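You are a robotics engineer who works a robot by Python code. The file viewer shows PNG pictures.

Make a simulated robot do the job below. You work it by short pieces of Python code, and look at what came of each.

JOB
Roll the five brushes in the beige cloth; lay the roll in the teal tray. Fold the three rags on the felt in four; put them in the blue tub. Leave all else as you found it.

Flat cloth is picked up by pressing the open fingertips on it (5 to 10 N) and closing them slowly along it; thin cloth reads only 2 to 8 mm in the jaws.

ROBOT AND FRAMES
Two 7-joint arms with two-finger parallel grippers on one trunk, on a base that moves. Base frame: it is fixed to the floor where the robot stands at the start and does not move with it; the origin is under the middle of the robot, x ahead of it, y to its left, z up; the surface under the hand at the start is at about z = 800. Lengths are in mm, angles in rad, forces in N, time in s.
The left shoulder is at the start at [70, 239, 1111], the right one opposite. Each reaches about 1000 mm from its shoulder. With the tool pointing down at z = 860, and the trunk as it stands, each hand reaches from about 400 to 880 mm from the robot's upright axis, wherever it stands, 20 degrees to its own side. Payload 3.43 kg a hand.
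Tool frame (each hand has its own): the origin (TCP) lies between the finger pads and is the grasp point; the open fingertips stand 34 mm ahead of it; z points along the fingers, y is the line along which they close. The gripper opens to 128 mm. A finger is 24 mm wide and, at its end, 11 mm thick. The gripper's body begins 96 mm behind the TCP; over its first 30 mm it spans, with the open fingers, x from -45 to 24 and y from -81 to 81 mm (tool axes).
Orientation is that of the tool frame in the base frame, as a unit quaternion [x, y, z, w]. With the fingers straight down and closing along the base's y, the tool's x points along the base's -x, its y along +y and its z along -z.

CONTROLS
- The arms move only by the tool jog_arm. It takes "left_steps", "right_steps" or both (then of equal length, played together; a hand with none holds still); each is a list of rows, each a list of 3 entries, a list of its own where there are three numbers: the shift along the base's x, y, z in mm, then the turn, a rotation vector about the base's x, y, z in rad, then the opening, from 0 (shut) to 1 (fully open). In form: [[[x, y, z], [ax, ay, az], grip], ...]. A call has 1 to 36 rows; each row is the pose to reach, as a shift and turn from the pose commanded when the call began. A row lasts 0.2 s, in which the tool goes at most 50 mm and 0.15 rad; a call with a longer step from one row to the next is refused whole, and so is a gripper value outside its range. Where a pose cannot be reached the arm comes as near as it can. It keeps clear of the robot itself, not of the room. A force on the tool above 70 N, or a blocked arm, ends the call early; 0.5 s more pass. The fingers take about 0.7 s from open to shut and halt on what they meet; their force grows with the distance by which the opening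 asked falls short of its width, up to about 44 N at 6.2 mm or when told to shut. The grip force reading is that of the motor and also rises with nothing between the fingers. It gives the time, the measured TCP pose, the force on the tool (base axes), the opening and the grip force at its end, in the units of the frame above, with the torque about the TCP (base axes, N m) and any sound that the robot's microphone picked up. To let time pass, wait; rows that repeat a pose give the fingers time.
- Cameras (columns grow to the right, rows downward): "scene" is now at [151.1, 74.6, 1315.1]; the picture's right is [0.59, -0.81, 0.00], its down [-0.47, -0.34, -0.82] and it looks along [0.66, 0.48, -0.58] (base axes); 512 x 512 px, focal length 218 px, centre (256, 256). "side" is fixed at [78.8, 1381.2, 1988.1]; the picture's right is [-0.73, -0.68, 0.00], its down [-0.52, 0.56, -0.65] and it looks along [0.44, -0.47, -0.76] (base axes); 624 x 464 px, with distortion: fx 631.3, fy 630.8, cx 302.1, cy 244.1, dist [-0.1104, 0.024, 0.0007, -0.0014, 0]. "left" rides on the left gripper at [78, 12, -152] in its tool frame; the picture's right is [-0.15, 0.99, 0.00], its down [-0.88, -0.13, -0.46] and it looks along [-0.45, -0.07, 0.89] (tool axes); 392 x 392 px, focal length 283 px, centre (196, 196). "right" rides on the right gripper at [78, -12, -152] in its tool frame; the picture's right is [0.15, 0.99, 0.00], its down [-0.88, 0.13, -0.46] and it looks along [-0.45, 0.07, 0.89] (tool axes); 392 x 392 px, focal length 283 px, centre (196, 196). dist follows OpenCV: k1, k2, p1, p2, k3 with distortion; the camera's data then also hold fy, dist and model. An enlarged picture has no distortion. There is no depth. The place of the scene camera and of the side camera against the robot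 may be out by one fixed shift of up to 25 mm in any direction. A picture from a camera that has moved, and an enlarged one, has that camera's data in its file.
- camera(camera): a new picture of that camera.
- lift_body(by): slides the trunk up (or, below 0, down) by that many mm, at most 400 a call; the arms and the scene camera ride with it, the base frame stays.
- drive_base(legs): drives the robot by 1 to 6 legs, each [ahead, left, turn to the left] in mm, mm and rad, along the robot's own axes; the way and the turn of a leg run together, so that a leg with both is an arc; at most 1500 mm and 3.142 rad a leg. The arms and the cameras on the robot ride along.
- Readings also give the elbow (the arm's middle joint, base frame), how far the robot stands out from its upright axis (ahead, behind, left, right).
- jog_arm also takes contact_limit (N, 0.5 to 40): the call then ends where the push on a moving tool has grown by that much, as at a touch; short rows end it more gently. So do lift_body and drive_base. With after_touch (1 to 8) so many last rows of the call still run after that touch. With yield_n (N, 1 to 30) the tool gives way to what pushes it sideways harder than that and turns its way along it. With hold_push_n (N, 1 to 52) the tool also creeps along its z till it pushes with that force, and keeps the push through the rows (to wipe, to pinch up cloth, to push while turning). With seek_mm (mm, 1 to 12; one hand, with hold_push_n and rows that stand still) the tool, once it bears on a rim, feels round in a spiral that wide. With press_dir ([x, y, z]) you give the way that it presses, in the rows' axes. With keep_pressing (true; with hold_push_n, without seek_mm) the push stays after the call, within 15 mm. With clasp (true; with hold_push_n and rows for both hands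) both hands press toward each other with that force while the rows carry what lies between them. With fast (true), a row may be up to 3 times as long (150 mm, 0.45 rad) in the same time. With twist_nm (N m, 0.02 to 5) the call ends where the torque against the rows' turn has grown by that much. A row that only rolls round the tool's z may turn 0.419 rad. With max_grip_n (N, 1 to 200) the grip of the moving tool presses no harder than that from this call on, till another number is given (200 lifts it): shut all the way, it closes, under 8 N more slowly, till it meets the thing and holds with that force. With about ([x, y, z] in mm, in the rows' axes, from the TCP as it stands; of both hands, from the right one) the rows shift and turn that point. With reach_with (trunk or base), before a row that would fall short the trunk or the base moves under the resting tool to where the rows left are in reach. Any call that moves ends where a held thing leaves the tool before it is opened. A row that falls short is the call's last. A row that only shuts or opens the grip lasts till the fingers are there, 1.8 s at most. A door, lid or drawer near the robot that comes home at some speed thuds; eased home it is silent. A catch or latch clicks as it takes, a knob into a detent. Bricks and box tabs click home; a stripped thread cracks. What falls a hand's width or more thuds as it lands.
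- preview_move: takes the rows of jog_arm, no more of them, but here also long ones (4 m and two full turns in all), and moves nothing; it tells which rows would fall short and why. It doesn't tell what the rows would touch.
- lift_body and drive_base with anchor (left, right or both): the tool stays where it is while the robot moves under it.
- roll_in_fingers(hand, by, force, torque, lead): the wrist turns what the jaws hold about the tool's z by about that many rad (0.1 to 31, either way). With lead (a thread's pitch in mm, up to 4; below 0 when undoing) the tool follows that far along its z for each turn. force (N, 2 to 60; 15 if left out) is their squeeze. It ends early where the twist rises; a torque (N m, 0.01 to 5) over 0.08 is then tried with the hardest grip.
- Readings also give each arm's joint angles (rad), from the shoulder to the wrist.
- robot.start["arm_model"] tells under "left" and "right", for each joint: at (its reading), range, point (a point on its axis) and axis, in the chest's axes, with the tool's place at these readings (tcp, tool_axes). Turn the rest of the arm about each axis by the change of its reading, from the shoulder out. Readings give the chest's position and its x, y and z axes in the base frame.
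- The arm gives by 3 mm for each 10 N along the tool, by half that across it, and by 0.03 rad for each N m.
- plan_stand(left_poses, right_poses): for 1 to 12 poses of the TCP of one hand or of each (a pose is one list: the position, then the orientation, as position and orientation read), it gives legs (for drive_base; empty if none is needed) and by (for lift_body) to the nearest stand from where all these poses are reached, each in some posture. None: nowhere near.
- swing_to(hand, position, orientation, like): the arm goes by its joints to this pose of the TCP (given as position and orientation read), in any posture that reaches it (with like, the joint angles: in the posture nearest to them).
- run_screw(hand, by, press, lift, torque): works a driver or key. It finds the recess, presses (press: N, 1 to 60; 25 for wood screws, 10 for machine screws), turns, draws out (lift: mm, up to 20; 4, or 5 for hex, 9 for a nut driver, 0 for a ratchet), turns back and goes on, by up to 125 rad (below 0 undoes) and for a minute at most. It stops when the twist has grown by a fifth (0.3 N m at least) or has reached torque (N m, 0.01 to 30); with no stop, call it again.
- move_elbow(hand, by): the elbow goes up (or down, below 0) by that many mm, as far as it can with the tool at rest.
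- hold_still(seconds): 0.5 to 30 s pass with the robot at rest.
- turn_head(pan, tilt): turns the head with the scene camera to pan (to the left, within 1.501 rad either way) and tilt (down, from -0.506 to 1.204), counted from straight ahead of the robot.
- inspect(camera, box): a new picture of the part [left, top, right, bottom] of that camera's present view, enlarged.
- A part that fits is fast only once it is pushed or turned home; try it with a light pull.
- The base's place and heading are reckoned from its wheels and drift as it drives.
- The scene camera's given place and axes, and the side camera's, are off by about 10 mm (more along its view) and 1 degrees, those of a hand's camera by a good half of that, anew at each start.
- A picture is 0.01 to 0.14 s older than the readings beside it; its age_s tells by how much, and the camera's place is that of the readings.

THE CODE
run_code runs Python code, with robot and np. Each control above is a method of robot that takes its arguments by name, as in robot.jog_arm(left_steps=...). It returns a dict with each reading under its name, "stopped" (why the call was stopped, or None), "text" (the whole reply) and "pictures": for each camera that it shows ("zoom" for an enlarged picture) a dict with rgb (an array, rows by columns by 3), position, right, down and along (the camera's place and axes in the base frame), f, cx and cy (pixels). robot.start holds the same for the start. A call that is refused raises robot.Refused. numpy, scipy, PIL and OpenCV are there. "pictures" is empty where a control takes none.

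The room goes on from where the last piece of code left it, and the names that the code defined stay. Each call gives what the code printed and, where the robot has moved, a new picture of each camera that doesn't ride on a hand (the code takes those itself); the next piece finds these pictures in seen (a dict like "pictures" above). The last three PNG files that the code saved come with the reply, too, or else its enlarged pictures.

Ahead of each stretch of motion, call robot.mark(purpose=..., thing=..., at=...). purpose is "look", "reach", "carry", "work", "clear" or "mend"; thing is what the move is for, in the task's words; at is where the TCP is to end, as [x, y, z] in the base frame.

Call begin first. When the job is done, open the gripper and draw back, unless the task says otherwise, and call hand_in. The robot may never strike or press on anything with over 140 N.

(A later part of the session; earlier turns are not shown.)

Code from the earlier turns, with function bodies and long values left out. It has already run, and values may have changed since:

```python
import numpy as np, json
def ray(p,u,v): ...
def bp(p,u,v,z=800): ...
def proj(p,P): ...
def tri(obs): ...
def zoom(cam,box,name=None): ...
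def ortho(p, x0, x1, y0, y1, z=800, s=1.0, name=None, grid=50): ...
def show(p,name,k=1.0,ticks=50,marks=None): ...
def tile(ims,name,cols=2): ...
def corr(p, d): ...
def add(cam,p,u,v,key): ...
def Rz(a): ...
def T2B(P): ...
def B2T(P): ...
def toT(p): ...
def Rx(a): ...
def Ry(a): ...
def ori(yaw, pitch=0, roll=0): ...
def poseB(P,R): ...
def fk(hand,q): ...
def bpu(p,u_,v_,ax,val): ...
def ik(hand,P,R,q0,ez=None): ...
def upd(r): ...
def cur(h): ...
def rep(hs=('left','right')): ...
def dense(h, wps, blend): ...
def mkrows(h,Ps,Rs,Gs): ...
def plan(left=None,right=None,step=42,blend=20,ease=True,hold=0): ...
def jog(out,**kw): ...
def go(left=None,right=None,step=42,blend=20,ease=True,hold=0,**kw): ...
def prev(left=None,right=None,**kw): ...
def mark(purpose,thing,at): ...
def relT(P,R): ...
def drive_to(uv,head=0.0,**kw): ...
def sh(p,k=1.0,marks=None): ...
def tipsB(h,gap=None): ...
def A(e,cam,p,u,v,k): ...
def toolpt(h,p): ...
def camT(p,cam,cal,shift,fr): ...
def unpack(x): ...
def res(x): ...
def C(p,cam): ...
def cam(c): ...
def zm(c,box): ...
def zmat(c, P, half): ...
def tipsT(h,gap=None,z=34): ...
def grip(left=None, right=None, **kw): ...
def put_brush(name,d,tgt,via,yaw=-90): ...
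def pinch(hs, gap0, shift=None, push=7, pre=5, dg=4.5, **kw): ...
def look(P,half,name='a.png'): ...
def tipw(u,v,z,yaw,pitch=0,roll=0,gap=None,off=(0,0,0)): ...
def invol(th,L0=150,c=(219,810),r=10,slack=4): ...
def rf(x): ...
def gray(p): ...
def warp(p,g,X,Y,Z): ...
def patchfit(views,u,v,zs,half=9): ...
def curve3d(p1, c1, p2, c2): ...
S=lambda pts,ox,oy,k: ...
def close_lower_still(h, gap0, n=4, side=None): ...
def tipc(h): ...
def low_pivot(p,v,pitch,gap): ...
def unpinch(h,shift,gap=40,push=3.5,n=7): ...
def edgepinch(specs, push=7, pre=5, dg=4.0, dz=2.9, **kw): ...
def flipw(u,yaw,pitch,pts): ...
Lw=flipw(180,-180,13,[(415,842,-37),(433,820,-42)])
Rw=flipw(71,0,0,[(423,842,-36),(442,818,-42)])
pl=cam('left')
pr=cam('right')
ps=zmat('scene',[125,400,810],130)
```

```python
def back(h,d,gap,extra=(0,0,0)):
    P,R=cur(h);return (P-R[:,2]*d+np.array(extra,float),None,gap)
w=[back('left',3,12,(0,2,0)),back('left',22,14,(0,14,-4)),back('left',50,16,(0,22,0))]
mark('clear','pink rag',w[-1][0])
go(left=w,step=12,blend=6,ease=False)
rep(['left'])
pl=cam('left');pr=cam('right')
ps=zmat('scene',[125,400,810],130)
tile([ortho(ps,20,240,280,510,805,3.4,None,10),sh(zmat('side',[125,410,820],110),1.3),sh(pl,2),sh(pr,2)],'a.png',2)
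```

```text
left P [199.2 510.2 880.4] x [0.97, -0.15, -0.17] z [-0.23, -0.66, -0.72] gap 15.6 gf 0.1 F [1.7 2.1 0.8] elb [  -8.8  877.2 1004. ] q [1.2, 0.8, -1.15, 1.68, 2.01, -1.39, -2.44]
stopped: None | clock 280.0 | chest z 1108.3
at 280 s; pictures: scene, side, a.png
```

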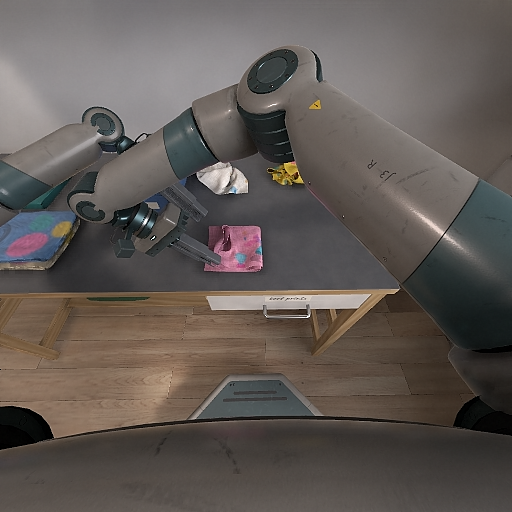

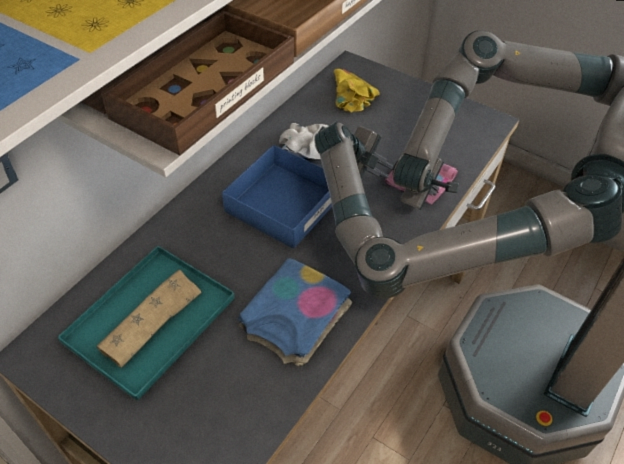

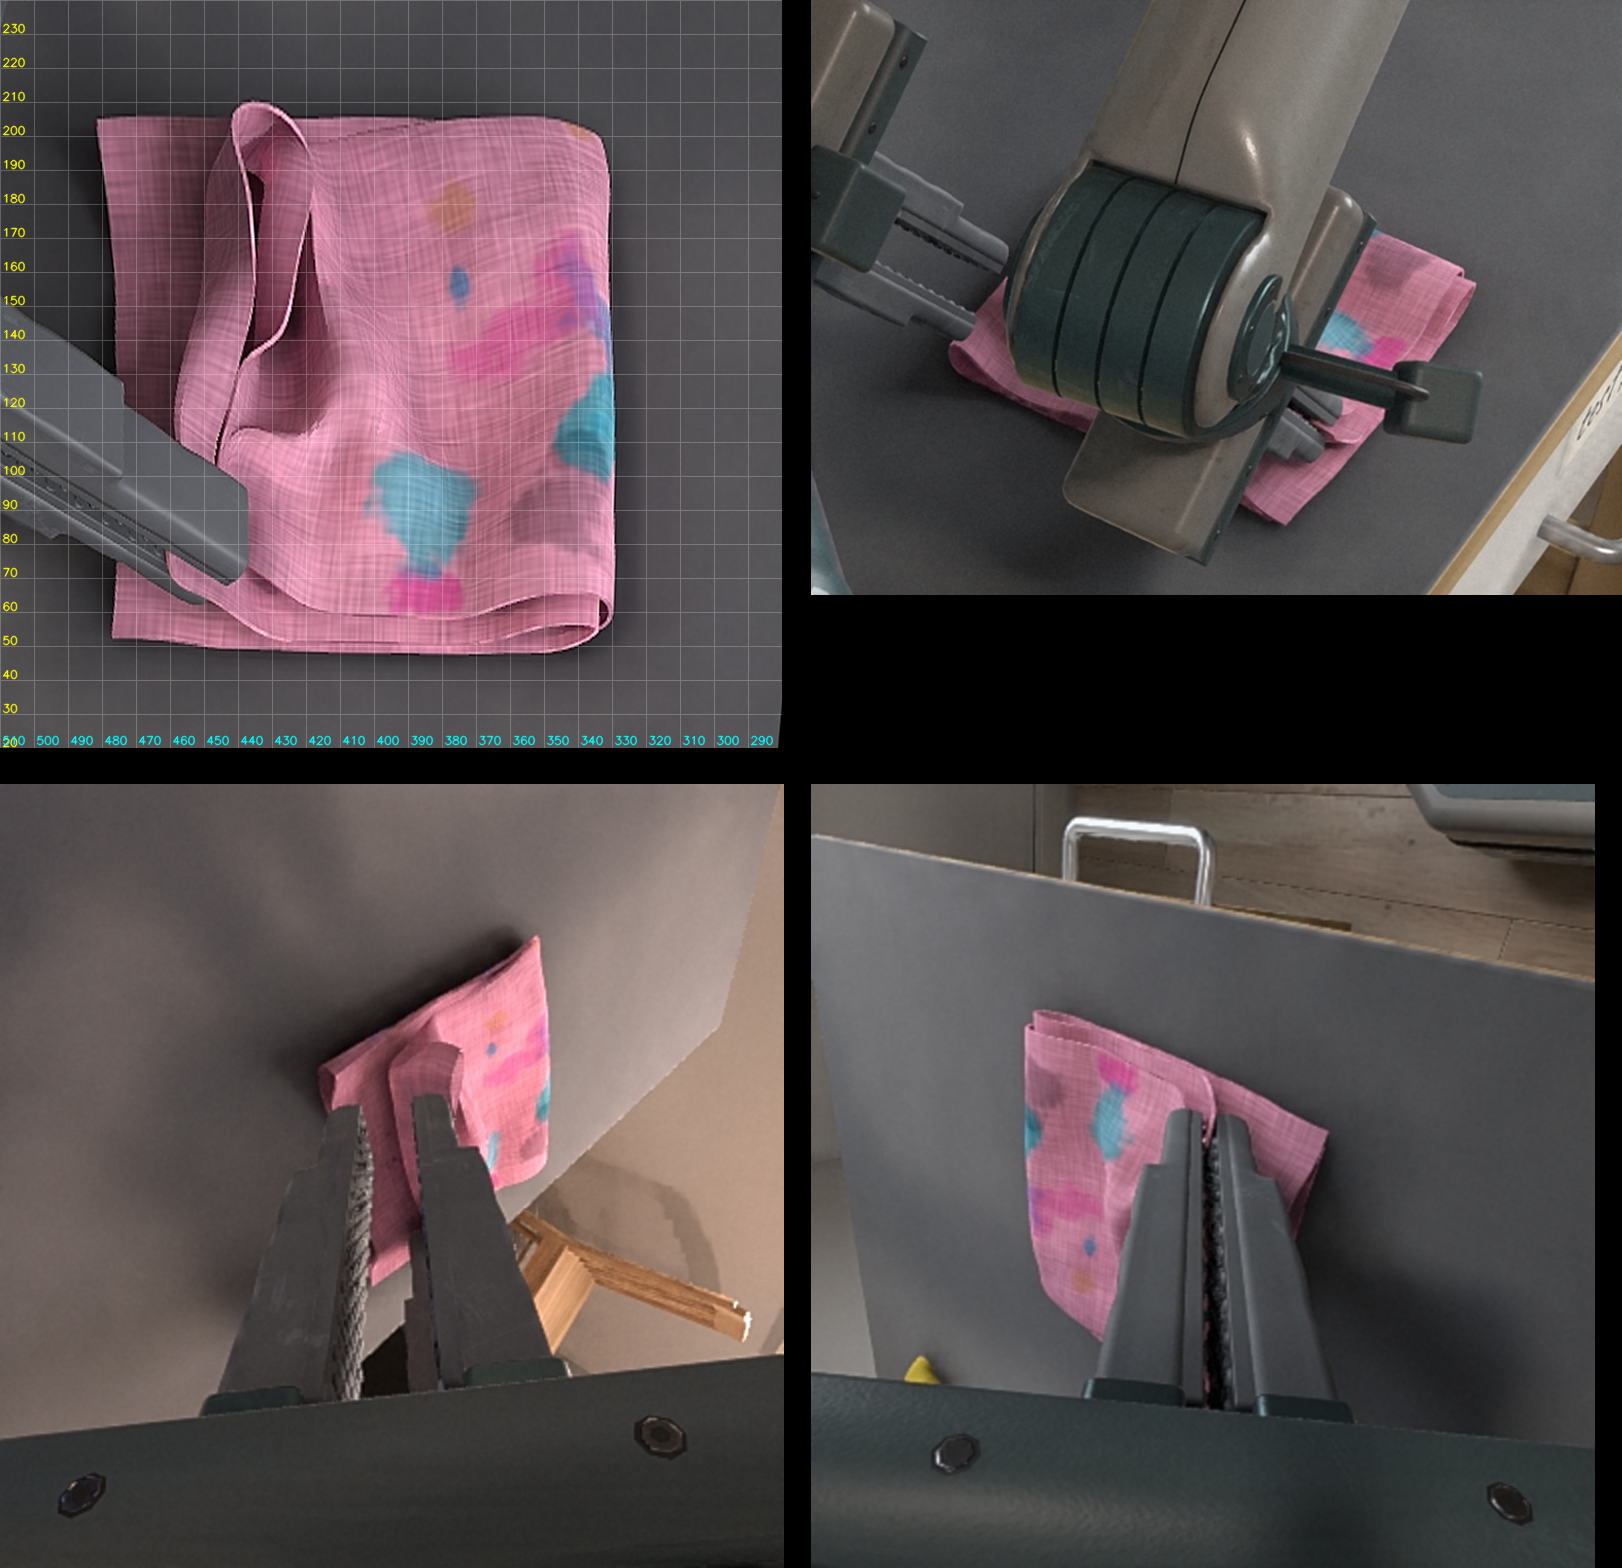

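```python
w=[back('right',2,11,(0,3,0)),back('right',22,13,(0,12,-3)),back('right',45,16,(0,12,6))]
mark('clear','pink rag',w[-1][0])
prev(right=w,step=12,blend=6,ease=False)
go(right=w,step=12,blend=6,ease=False)
rep(['right'])
pl=cam('left');pr=cam('right')
ps=zmat('scene',[125,400,810],130)
tile([ortho(ps,20,240,280,510,805,3.4,None,10),sh(zmat('side',[125,410,820],110),1.3),sh(pl,2),sh(pr,2)],'a.png',2)
```

```text
6 rows: right hand would fall short: row 3, 4, 5, 6 (row 3: joint 2, 6 at its end (1 is at the shoulder); short by 9.0 mm and 0.0 rad; no clear posture reaches the last pose from here; it does with the base 71.0 mm ahead and 71.0 to the left; it does with the tool turned by [0.157, 0.175, -0.122] rad about the base axes; with reach_with the robot looks for a place from which the rows are in reach)
right P [ 70.9 481.4 852.1] x [-1.0, -0.0, 0.0] z [-0.0, -0.67, -0.74] gap 12.2 gf 0.1 F [-0.2  0.5 -0.2] elb [  73.6  311.7 1121. ] q [1.63, -0.41, -1.86, 1.3, 1.8, -2.01, 1.7]
stopped: None | clock 281.1 | chest z 1108.1
at 281 s; pictures: scene, side, a.png
```

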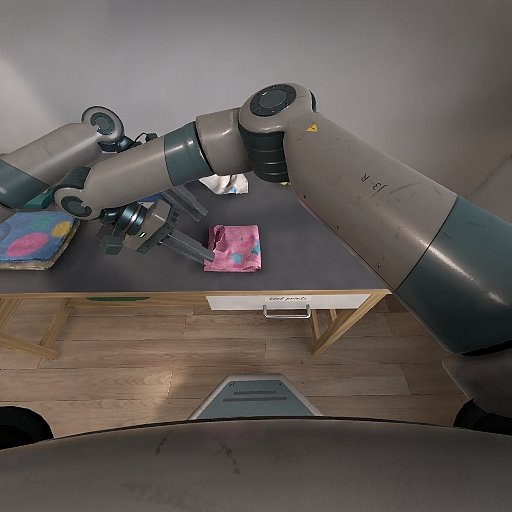

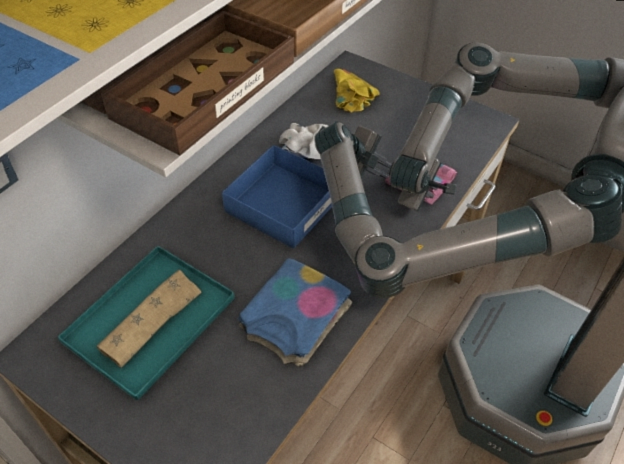

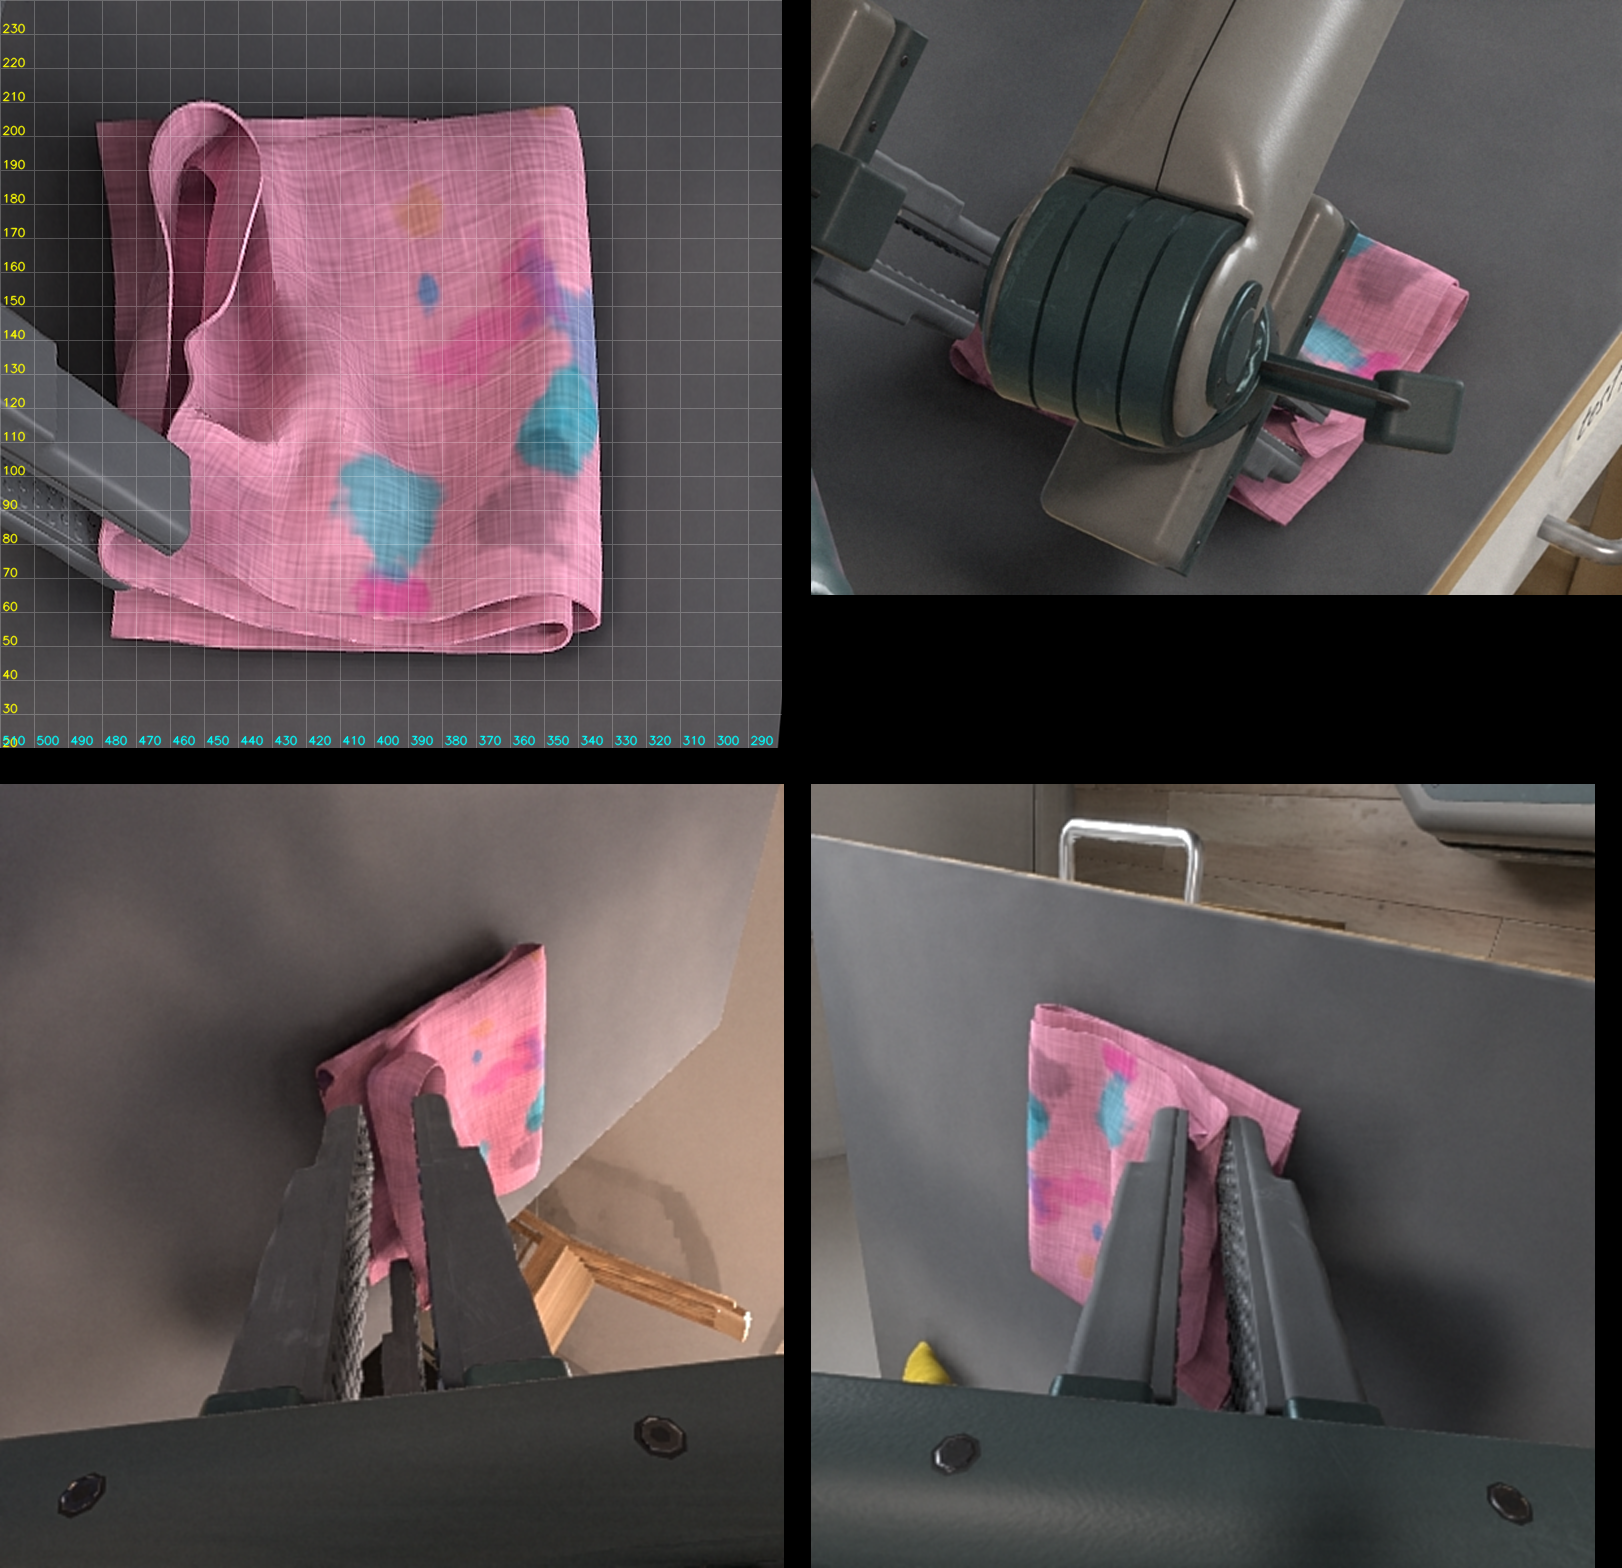

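```python
print(tipc('right'))
w=[tipw(71,466,830,0,0,-37,gap=28),tipw(71,488,836,0,0,-27,gap=30),tipw(71,500,862,0,0,-16,gap=30)]
prev(right=w,step=20,blend=6,ease=False)
```

```text
[ 70.8 458.6 826.9]
8 rows: every row is in reach
at 281 s; pictures: scene, side
```

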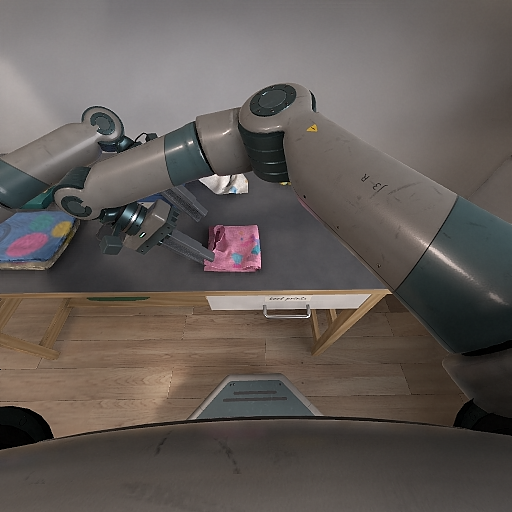

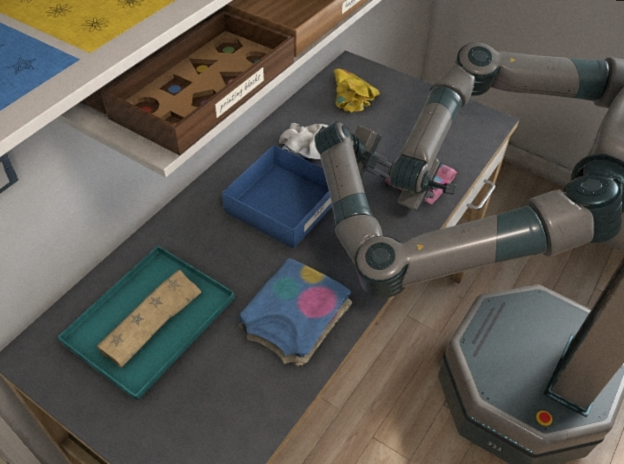

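```python
mark('clear','pink rag',w[-1][0])
go(right=w,step=20,blend=6,ease=False)
rep(['right'])
pl=cam('left');pr=cam('right')
ps=zmat('scene',[125,400,810],130)
tile([ortho(ps,20,240,280,510,805,3.4,None,10),sh(zmat('side',[125,410,820],110),1.3),sh(pl,2),sh(pr,2)],'a.png',2)
```

```text
right P [ 70.8 509.1 895.2] x [-1.0, -0.0, -0.01] z [0.01, -0.27, -0.96] gap 28.1 gf 0.0 F [-0.4  0.4 -0.7] elb [ 100.   237.5 1169. ] q [1.73, -0.22, -1.68, 1.57, 1.77, -1.7, 1.77]
stopped: None | clock 283.4 | chest z 1108.0
at 283 s; pictures: scene, side, a.png
```

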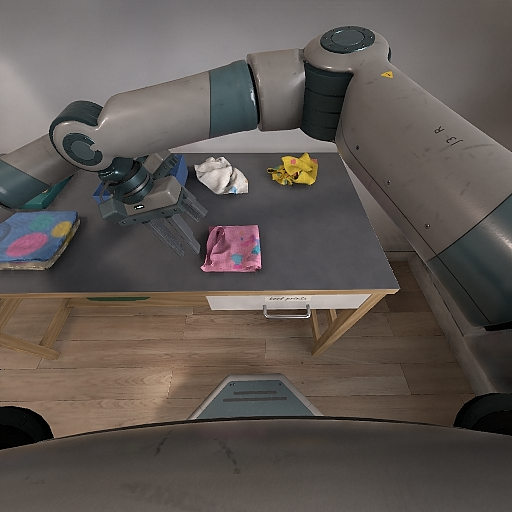

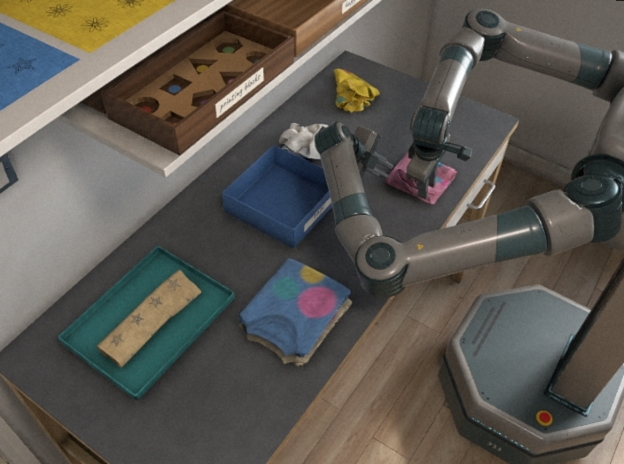

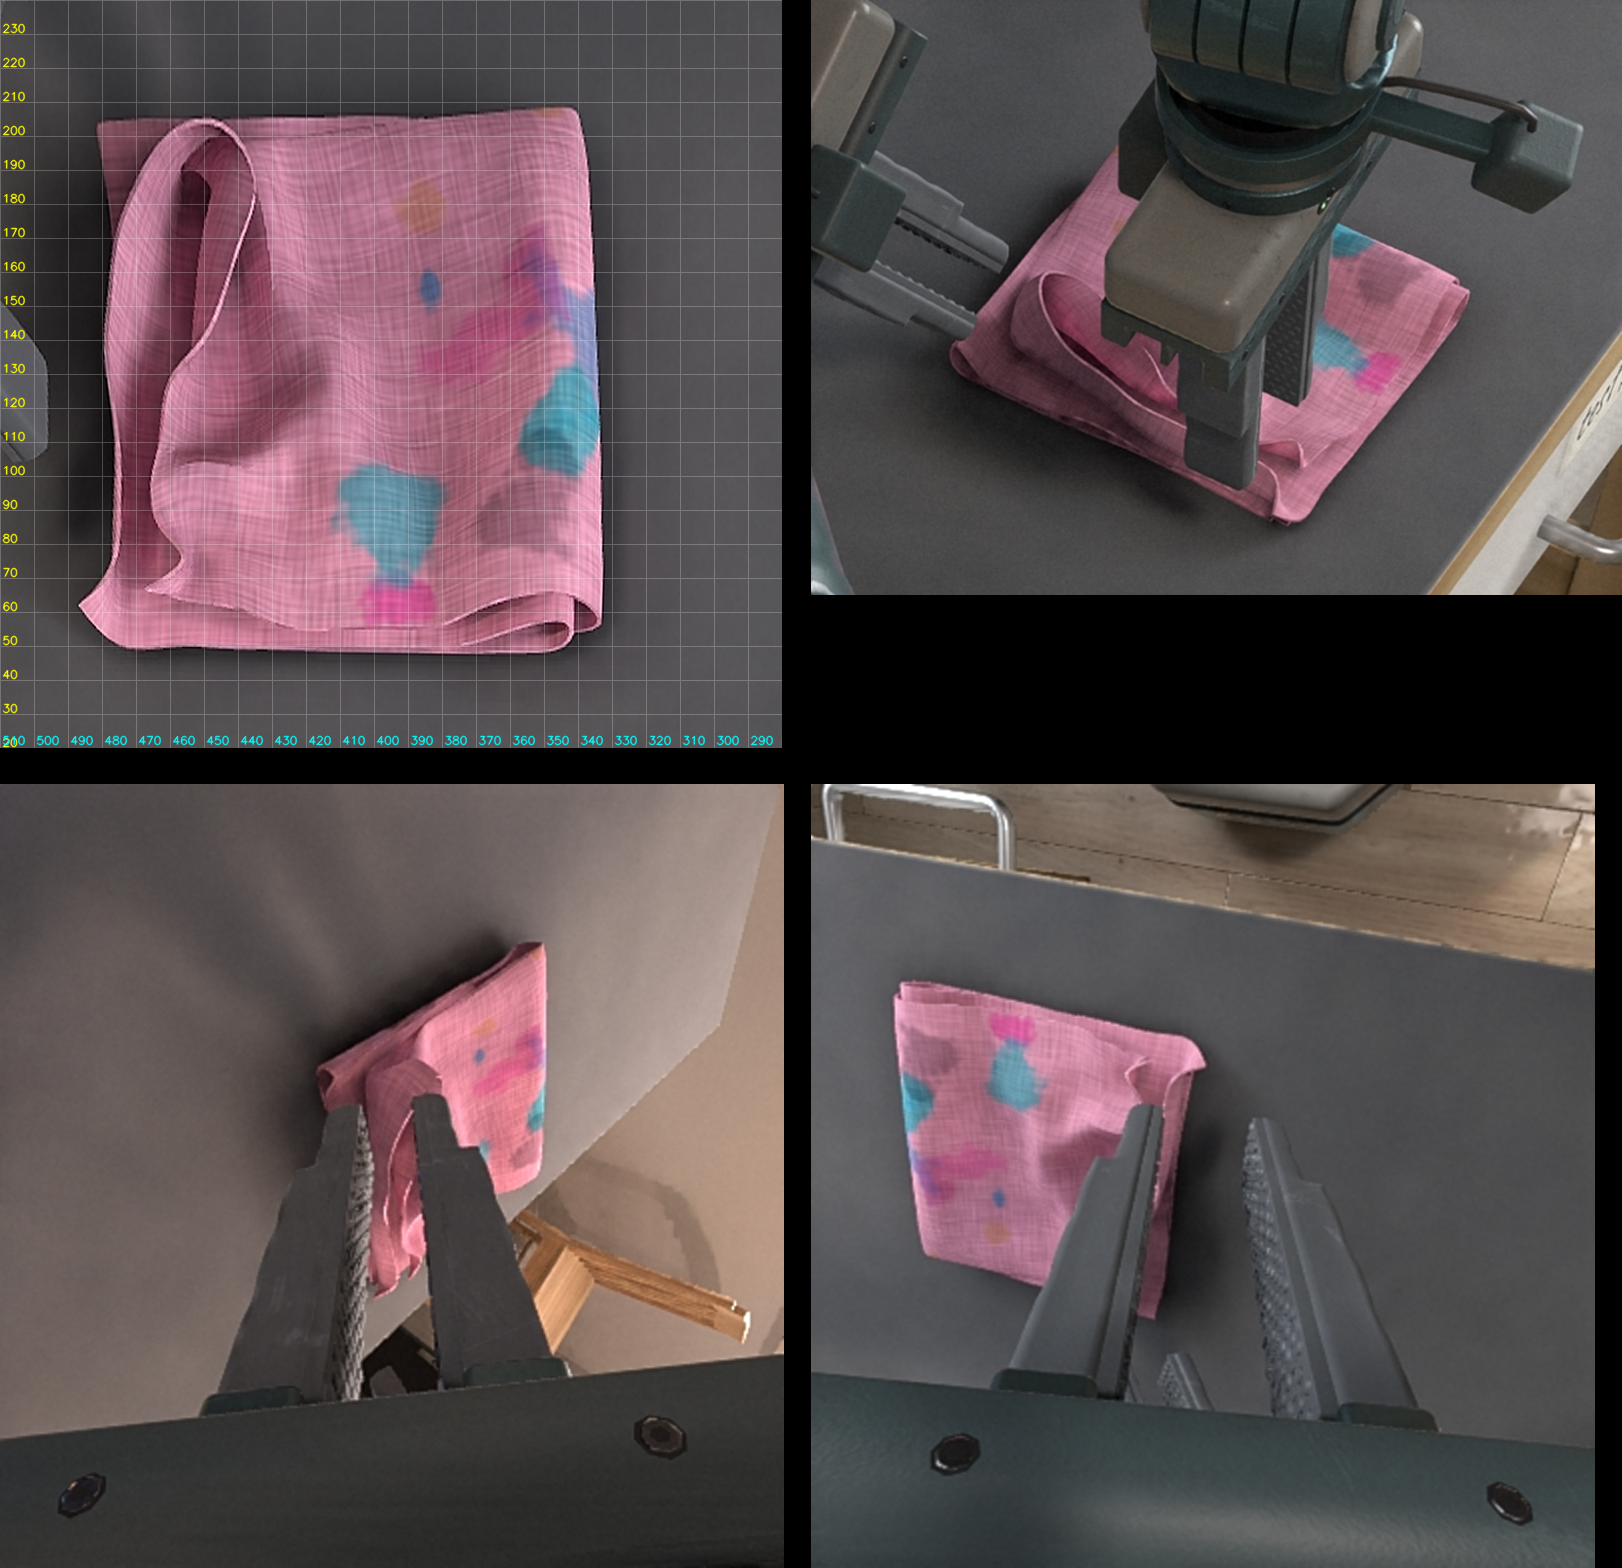

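```python
pw=zmat('scene',[440,450,820],115);py=zmat('scene',[490,195,820],115)
qw=zmat('side',[440,450,820],115);qy=zmat('side',[490,195,820],115)
tile([sh(pw,1.5),sh(py,1.5),sh(qw,1.3),sh(qy,1.3)],'a.png',2)
```

```text
at 283 s; pictures: a.png
```

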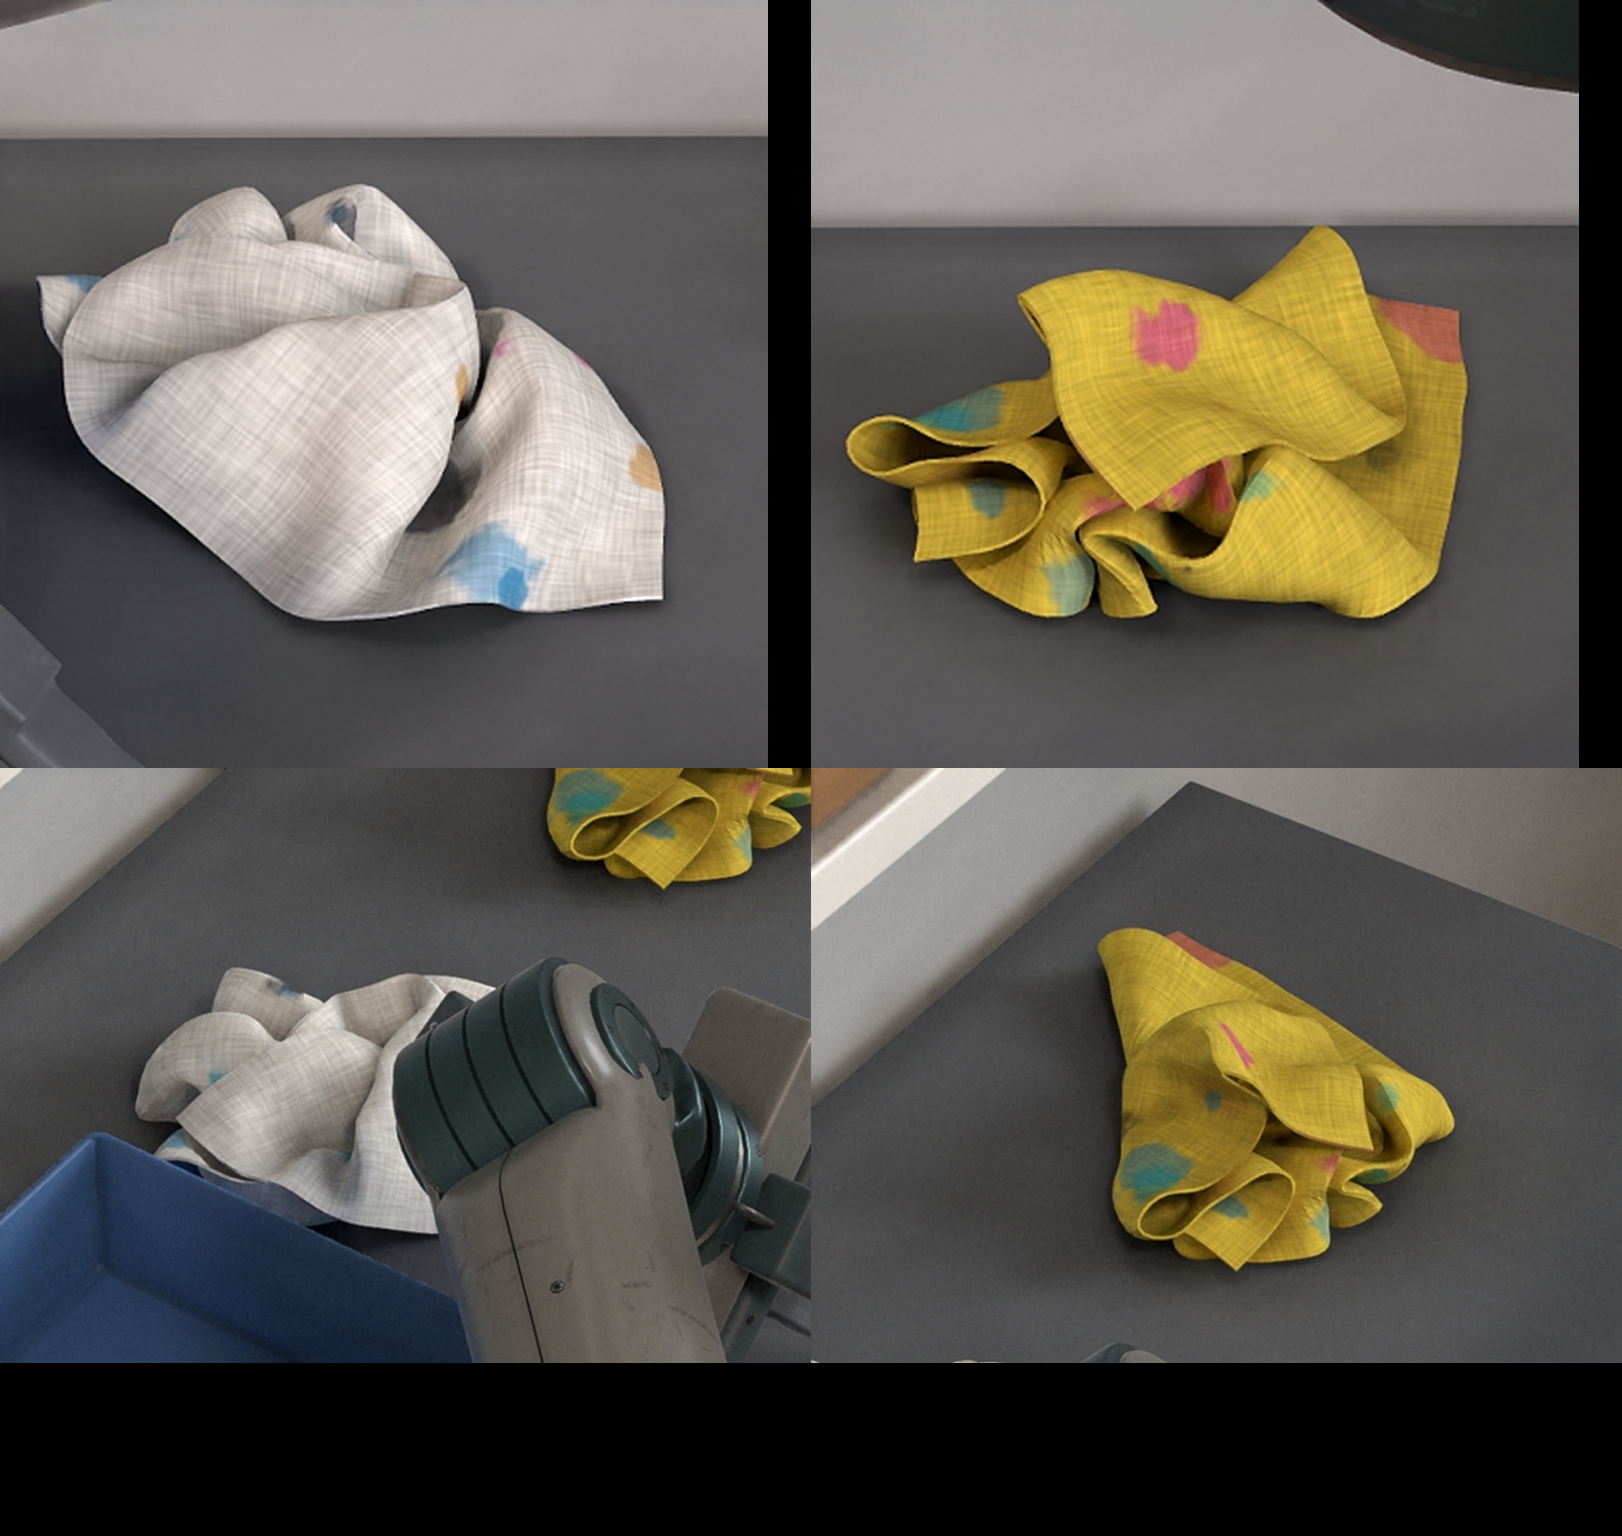

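```python
Rw=[tipw(75,440,890,10,0,-5,gap=36),tipw(120,260,895,50,0,0,gap=38),tipw(190,190,890,70,0,0)]
Lw=[tipw(188,480,872,-180,12,-34,gap=24),tipw(160,420,880,-180,6,-14,gap=40),tipw(126,353,862,-180,0,5,gap=47),tipw(126,352,832,-180,0,5.4)]
prev(left=Lw,right=Rw,step=32)
```

```text
15 rows: every row is in reach
at 283 s; pictures: scene, side
```

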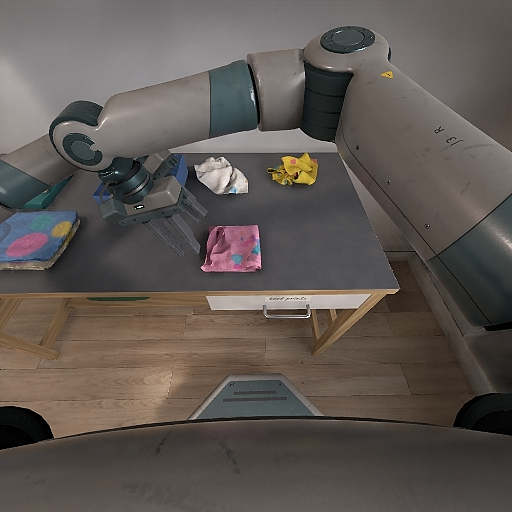

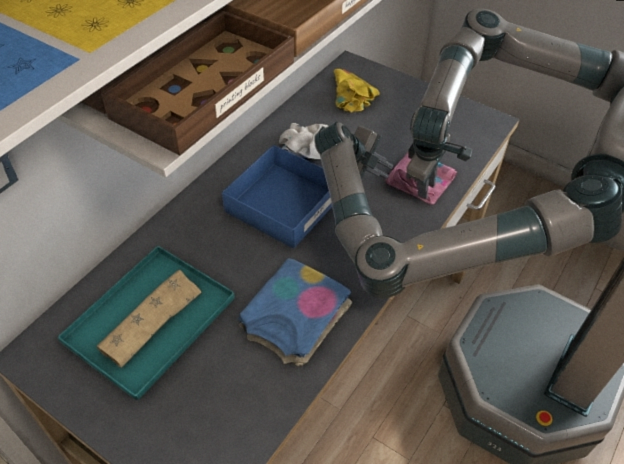

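```python
Rw=[tipw(75,440,890,5,0,-5,gap=36),tipw(120,230,895,40,0,0,gap=38),tipw(215,150,890,70,0,0)]
mark('reach','pink rag',Lw[-1][0])
go(left=Lw,right=Rw,step=34)
rep()
pl=cam('left');pr=cam('right')
ps=zmat('scene',[125,400,810],130)
tile([ortho(ps,20,240,280,510,805,3.4,None,10),ortho(pl,50,220,290,460,801,4.6,None,10),sh(pl,2,tipsT('left')),sh(zmat('side',[440,450,820],115),1.3)],'a.png',2)
```

```text
left P [126.4 348.5 866. ] x [1.0, -0.0, -0.0] z [-0.0, 0.1, -1.0] gap 45.6 gf 0.1 F [0.3 0.2 0.6] elb [ 113.6  663.8 1098. ] q [1.54, 0.25, -1.55, 1.9, 1.55, -1.69, -1.5]
right P [215.1 150.9 923.6] x [-0.35, -0.94, 0.0] z [-0.0, 0.0, -1.0] gap 36.9 gf 0.0 F [-0.   0.6  0.5] elb [  42.7 -140.2 1137. ] q [1.65, 0.7, -1.53, 1.84, 1.65, -1.64, -0.07]
stopped: None | clock 287.9 | chest z 1108.8
at 288 s; pictures: scene, side, a.png
```

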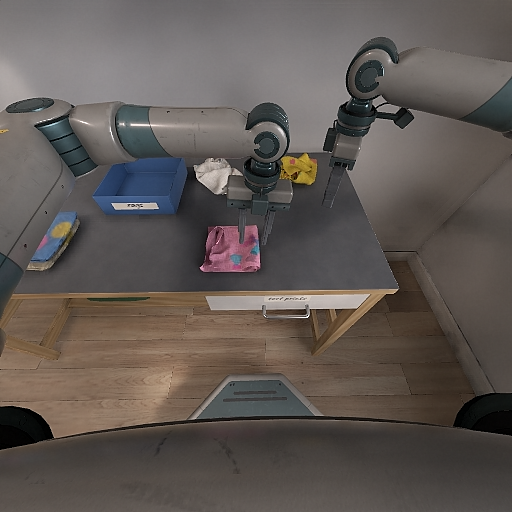

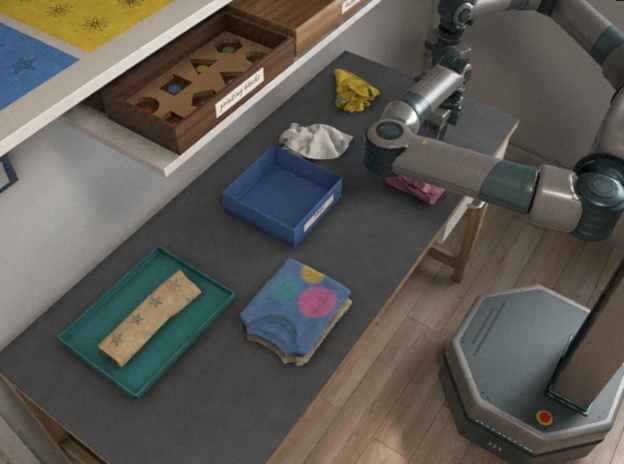

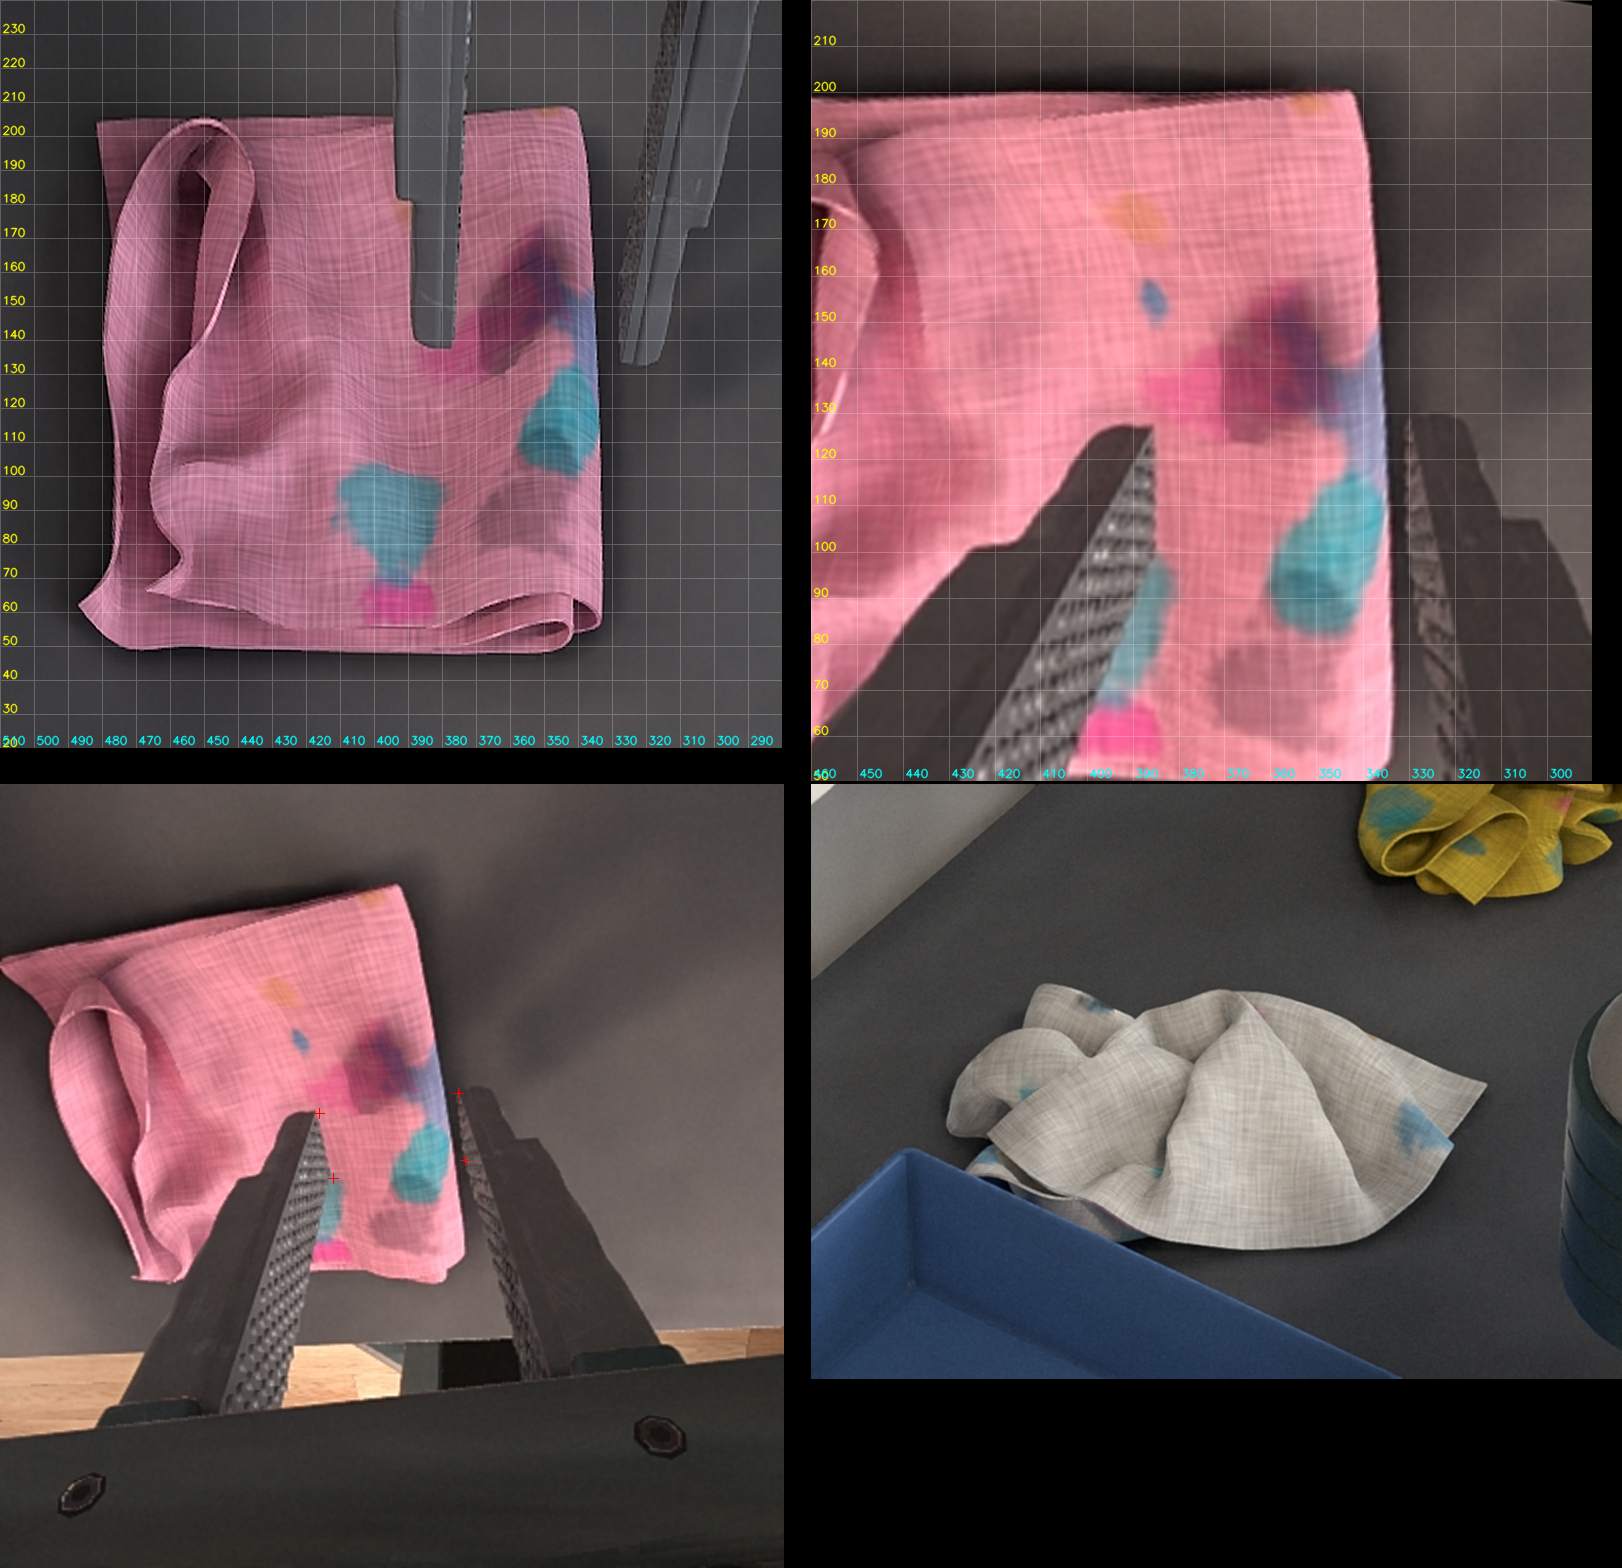

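```python
w=tipw(126,353,807,-180,0,5.4,gap=45.6)
mark('work','pink rag',w[0])
go(left=[w],step=12)
edgepinch({'left':(-1,45.6)},push=7,pre=4,dz=4.5,max_grip_n=200)
rep(['left'])
pl=cam('left')
ps=zmat('scene',[125,400,810],130)
tile([ortho(ps,20,240,280,510,805,3.4,None,10),sh(zmat('left',tipc('left'),50),2),sh(pl,2,tipsT('left')),sh(zmat('scene',[100,375,810],70),1.5)],'a.png',2)
```

```text
left P [125.9 360.7 837.1] x [1.0, -0.01, 0.0] z [0.0, 0.34, -0.94] gap 6.1 gf 9.9 F [ 0.1 -5.2  5. ] elb [ 119.5  619.3 1094. ] q [1.54, 0.14, -1.67, 1.81, 1.54, -1.82, -1.48]
stopped: None | clock 292.8 | chest z 1108.8
at 293 s; pictures: scene, side, a.png
```

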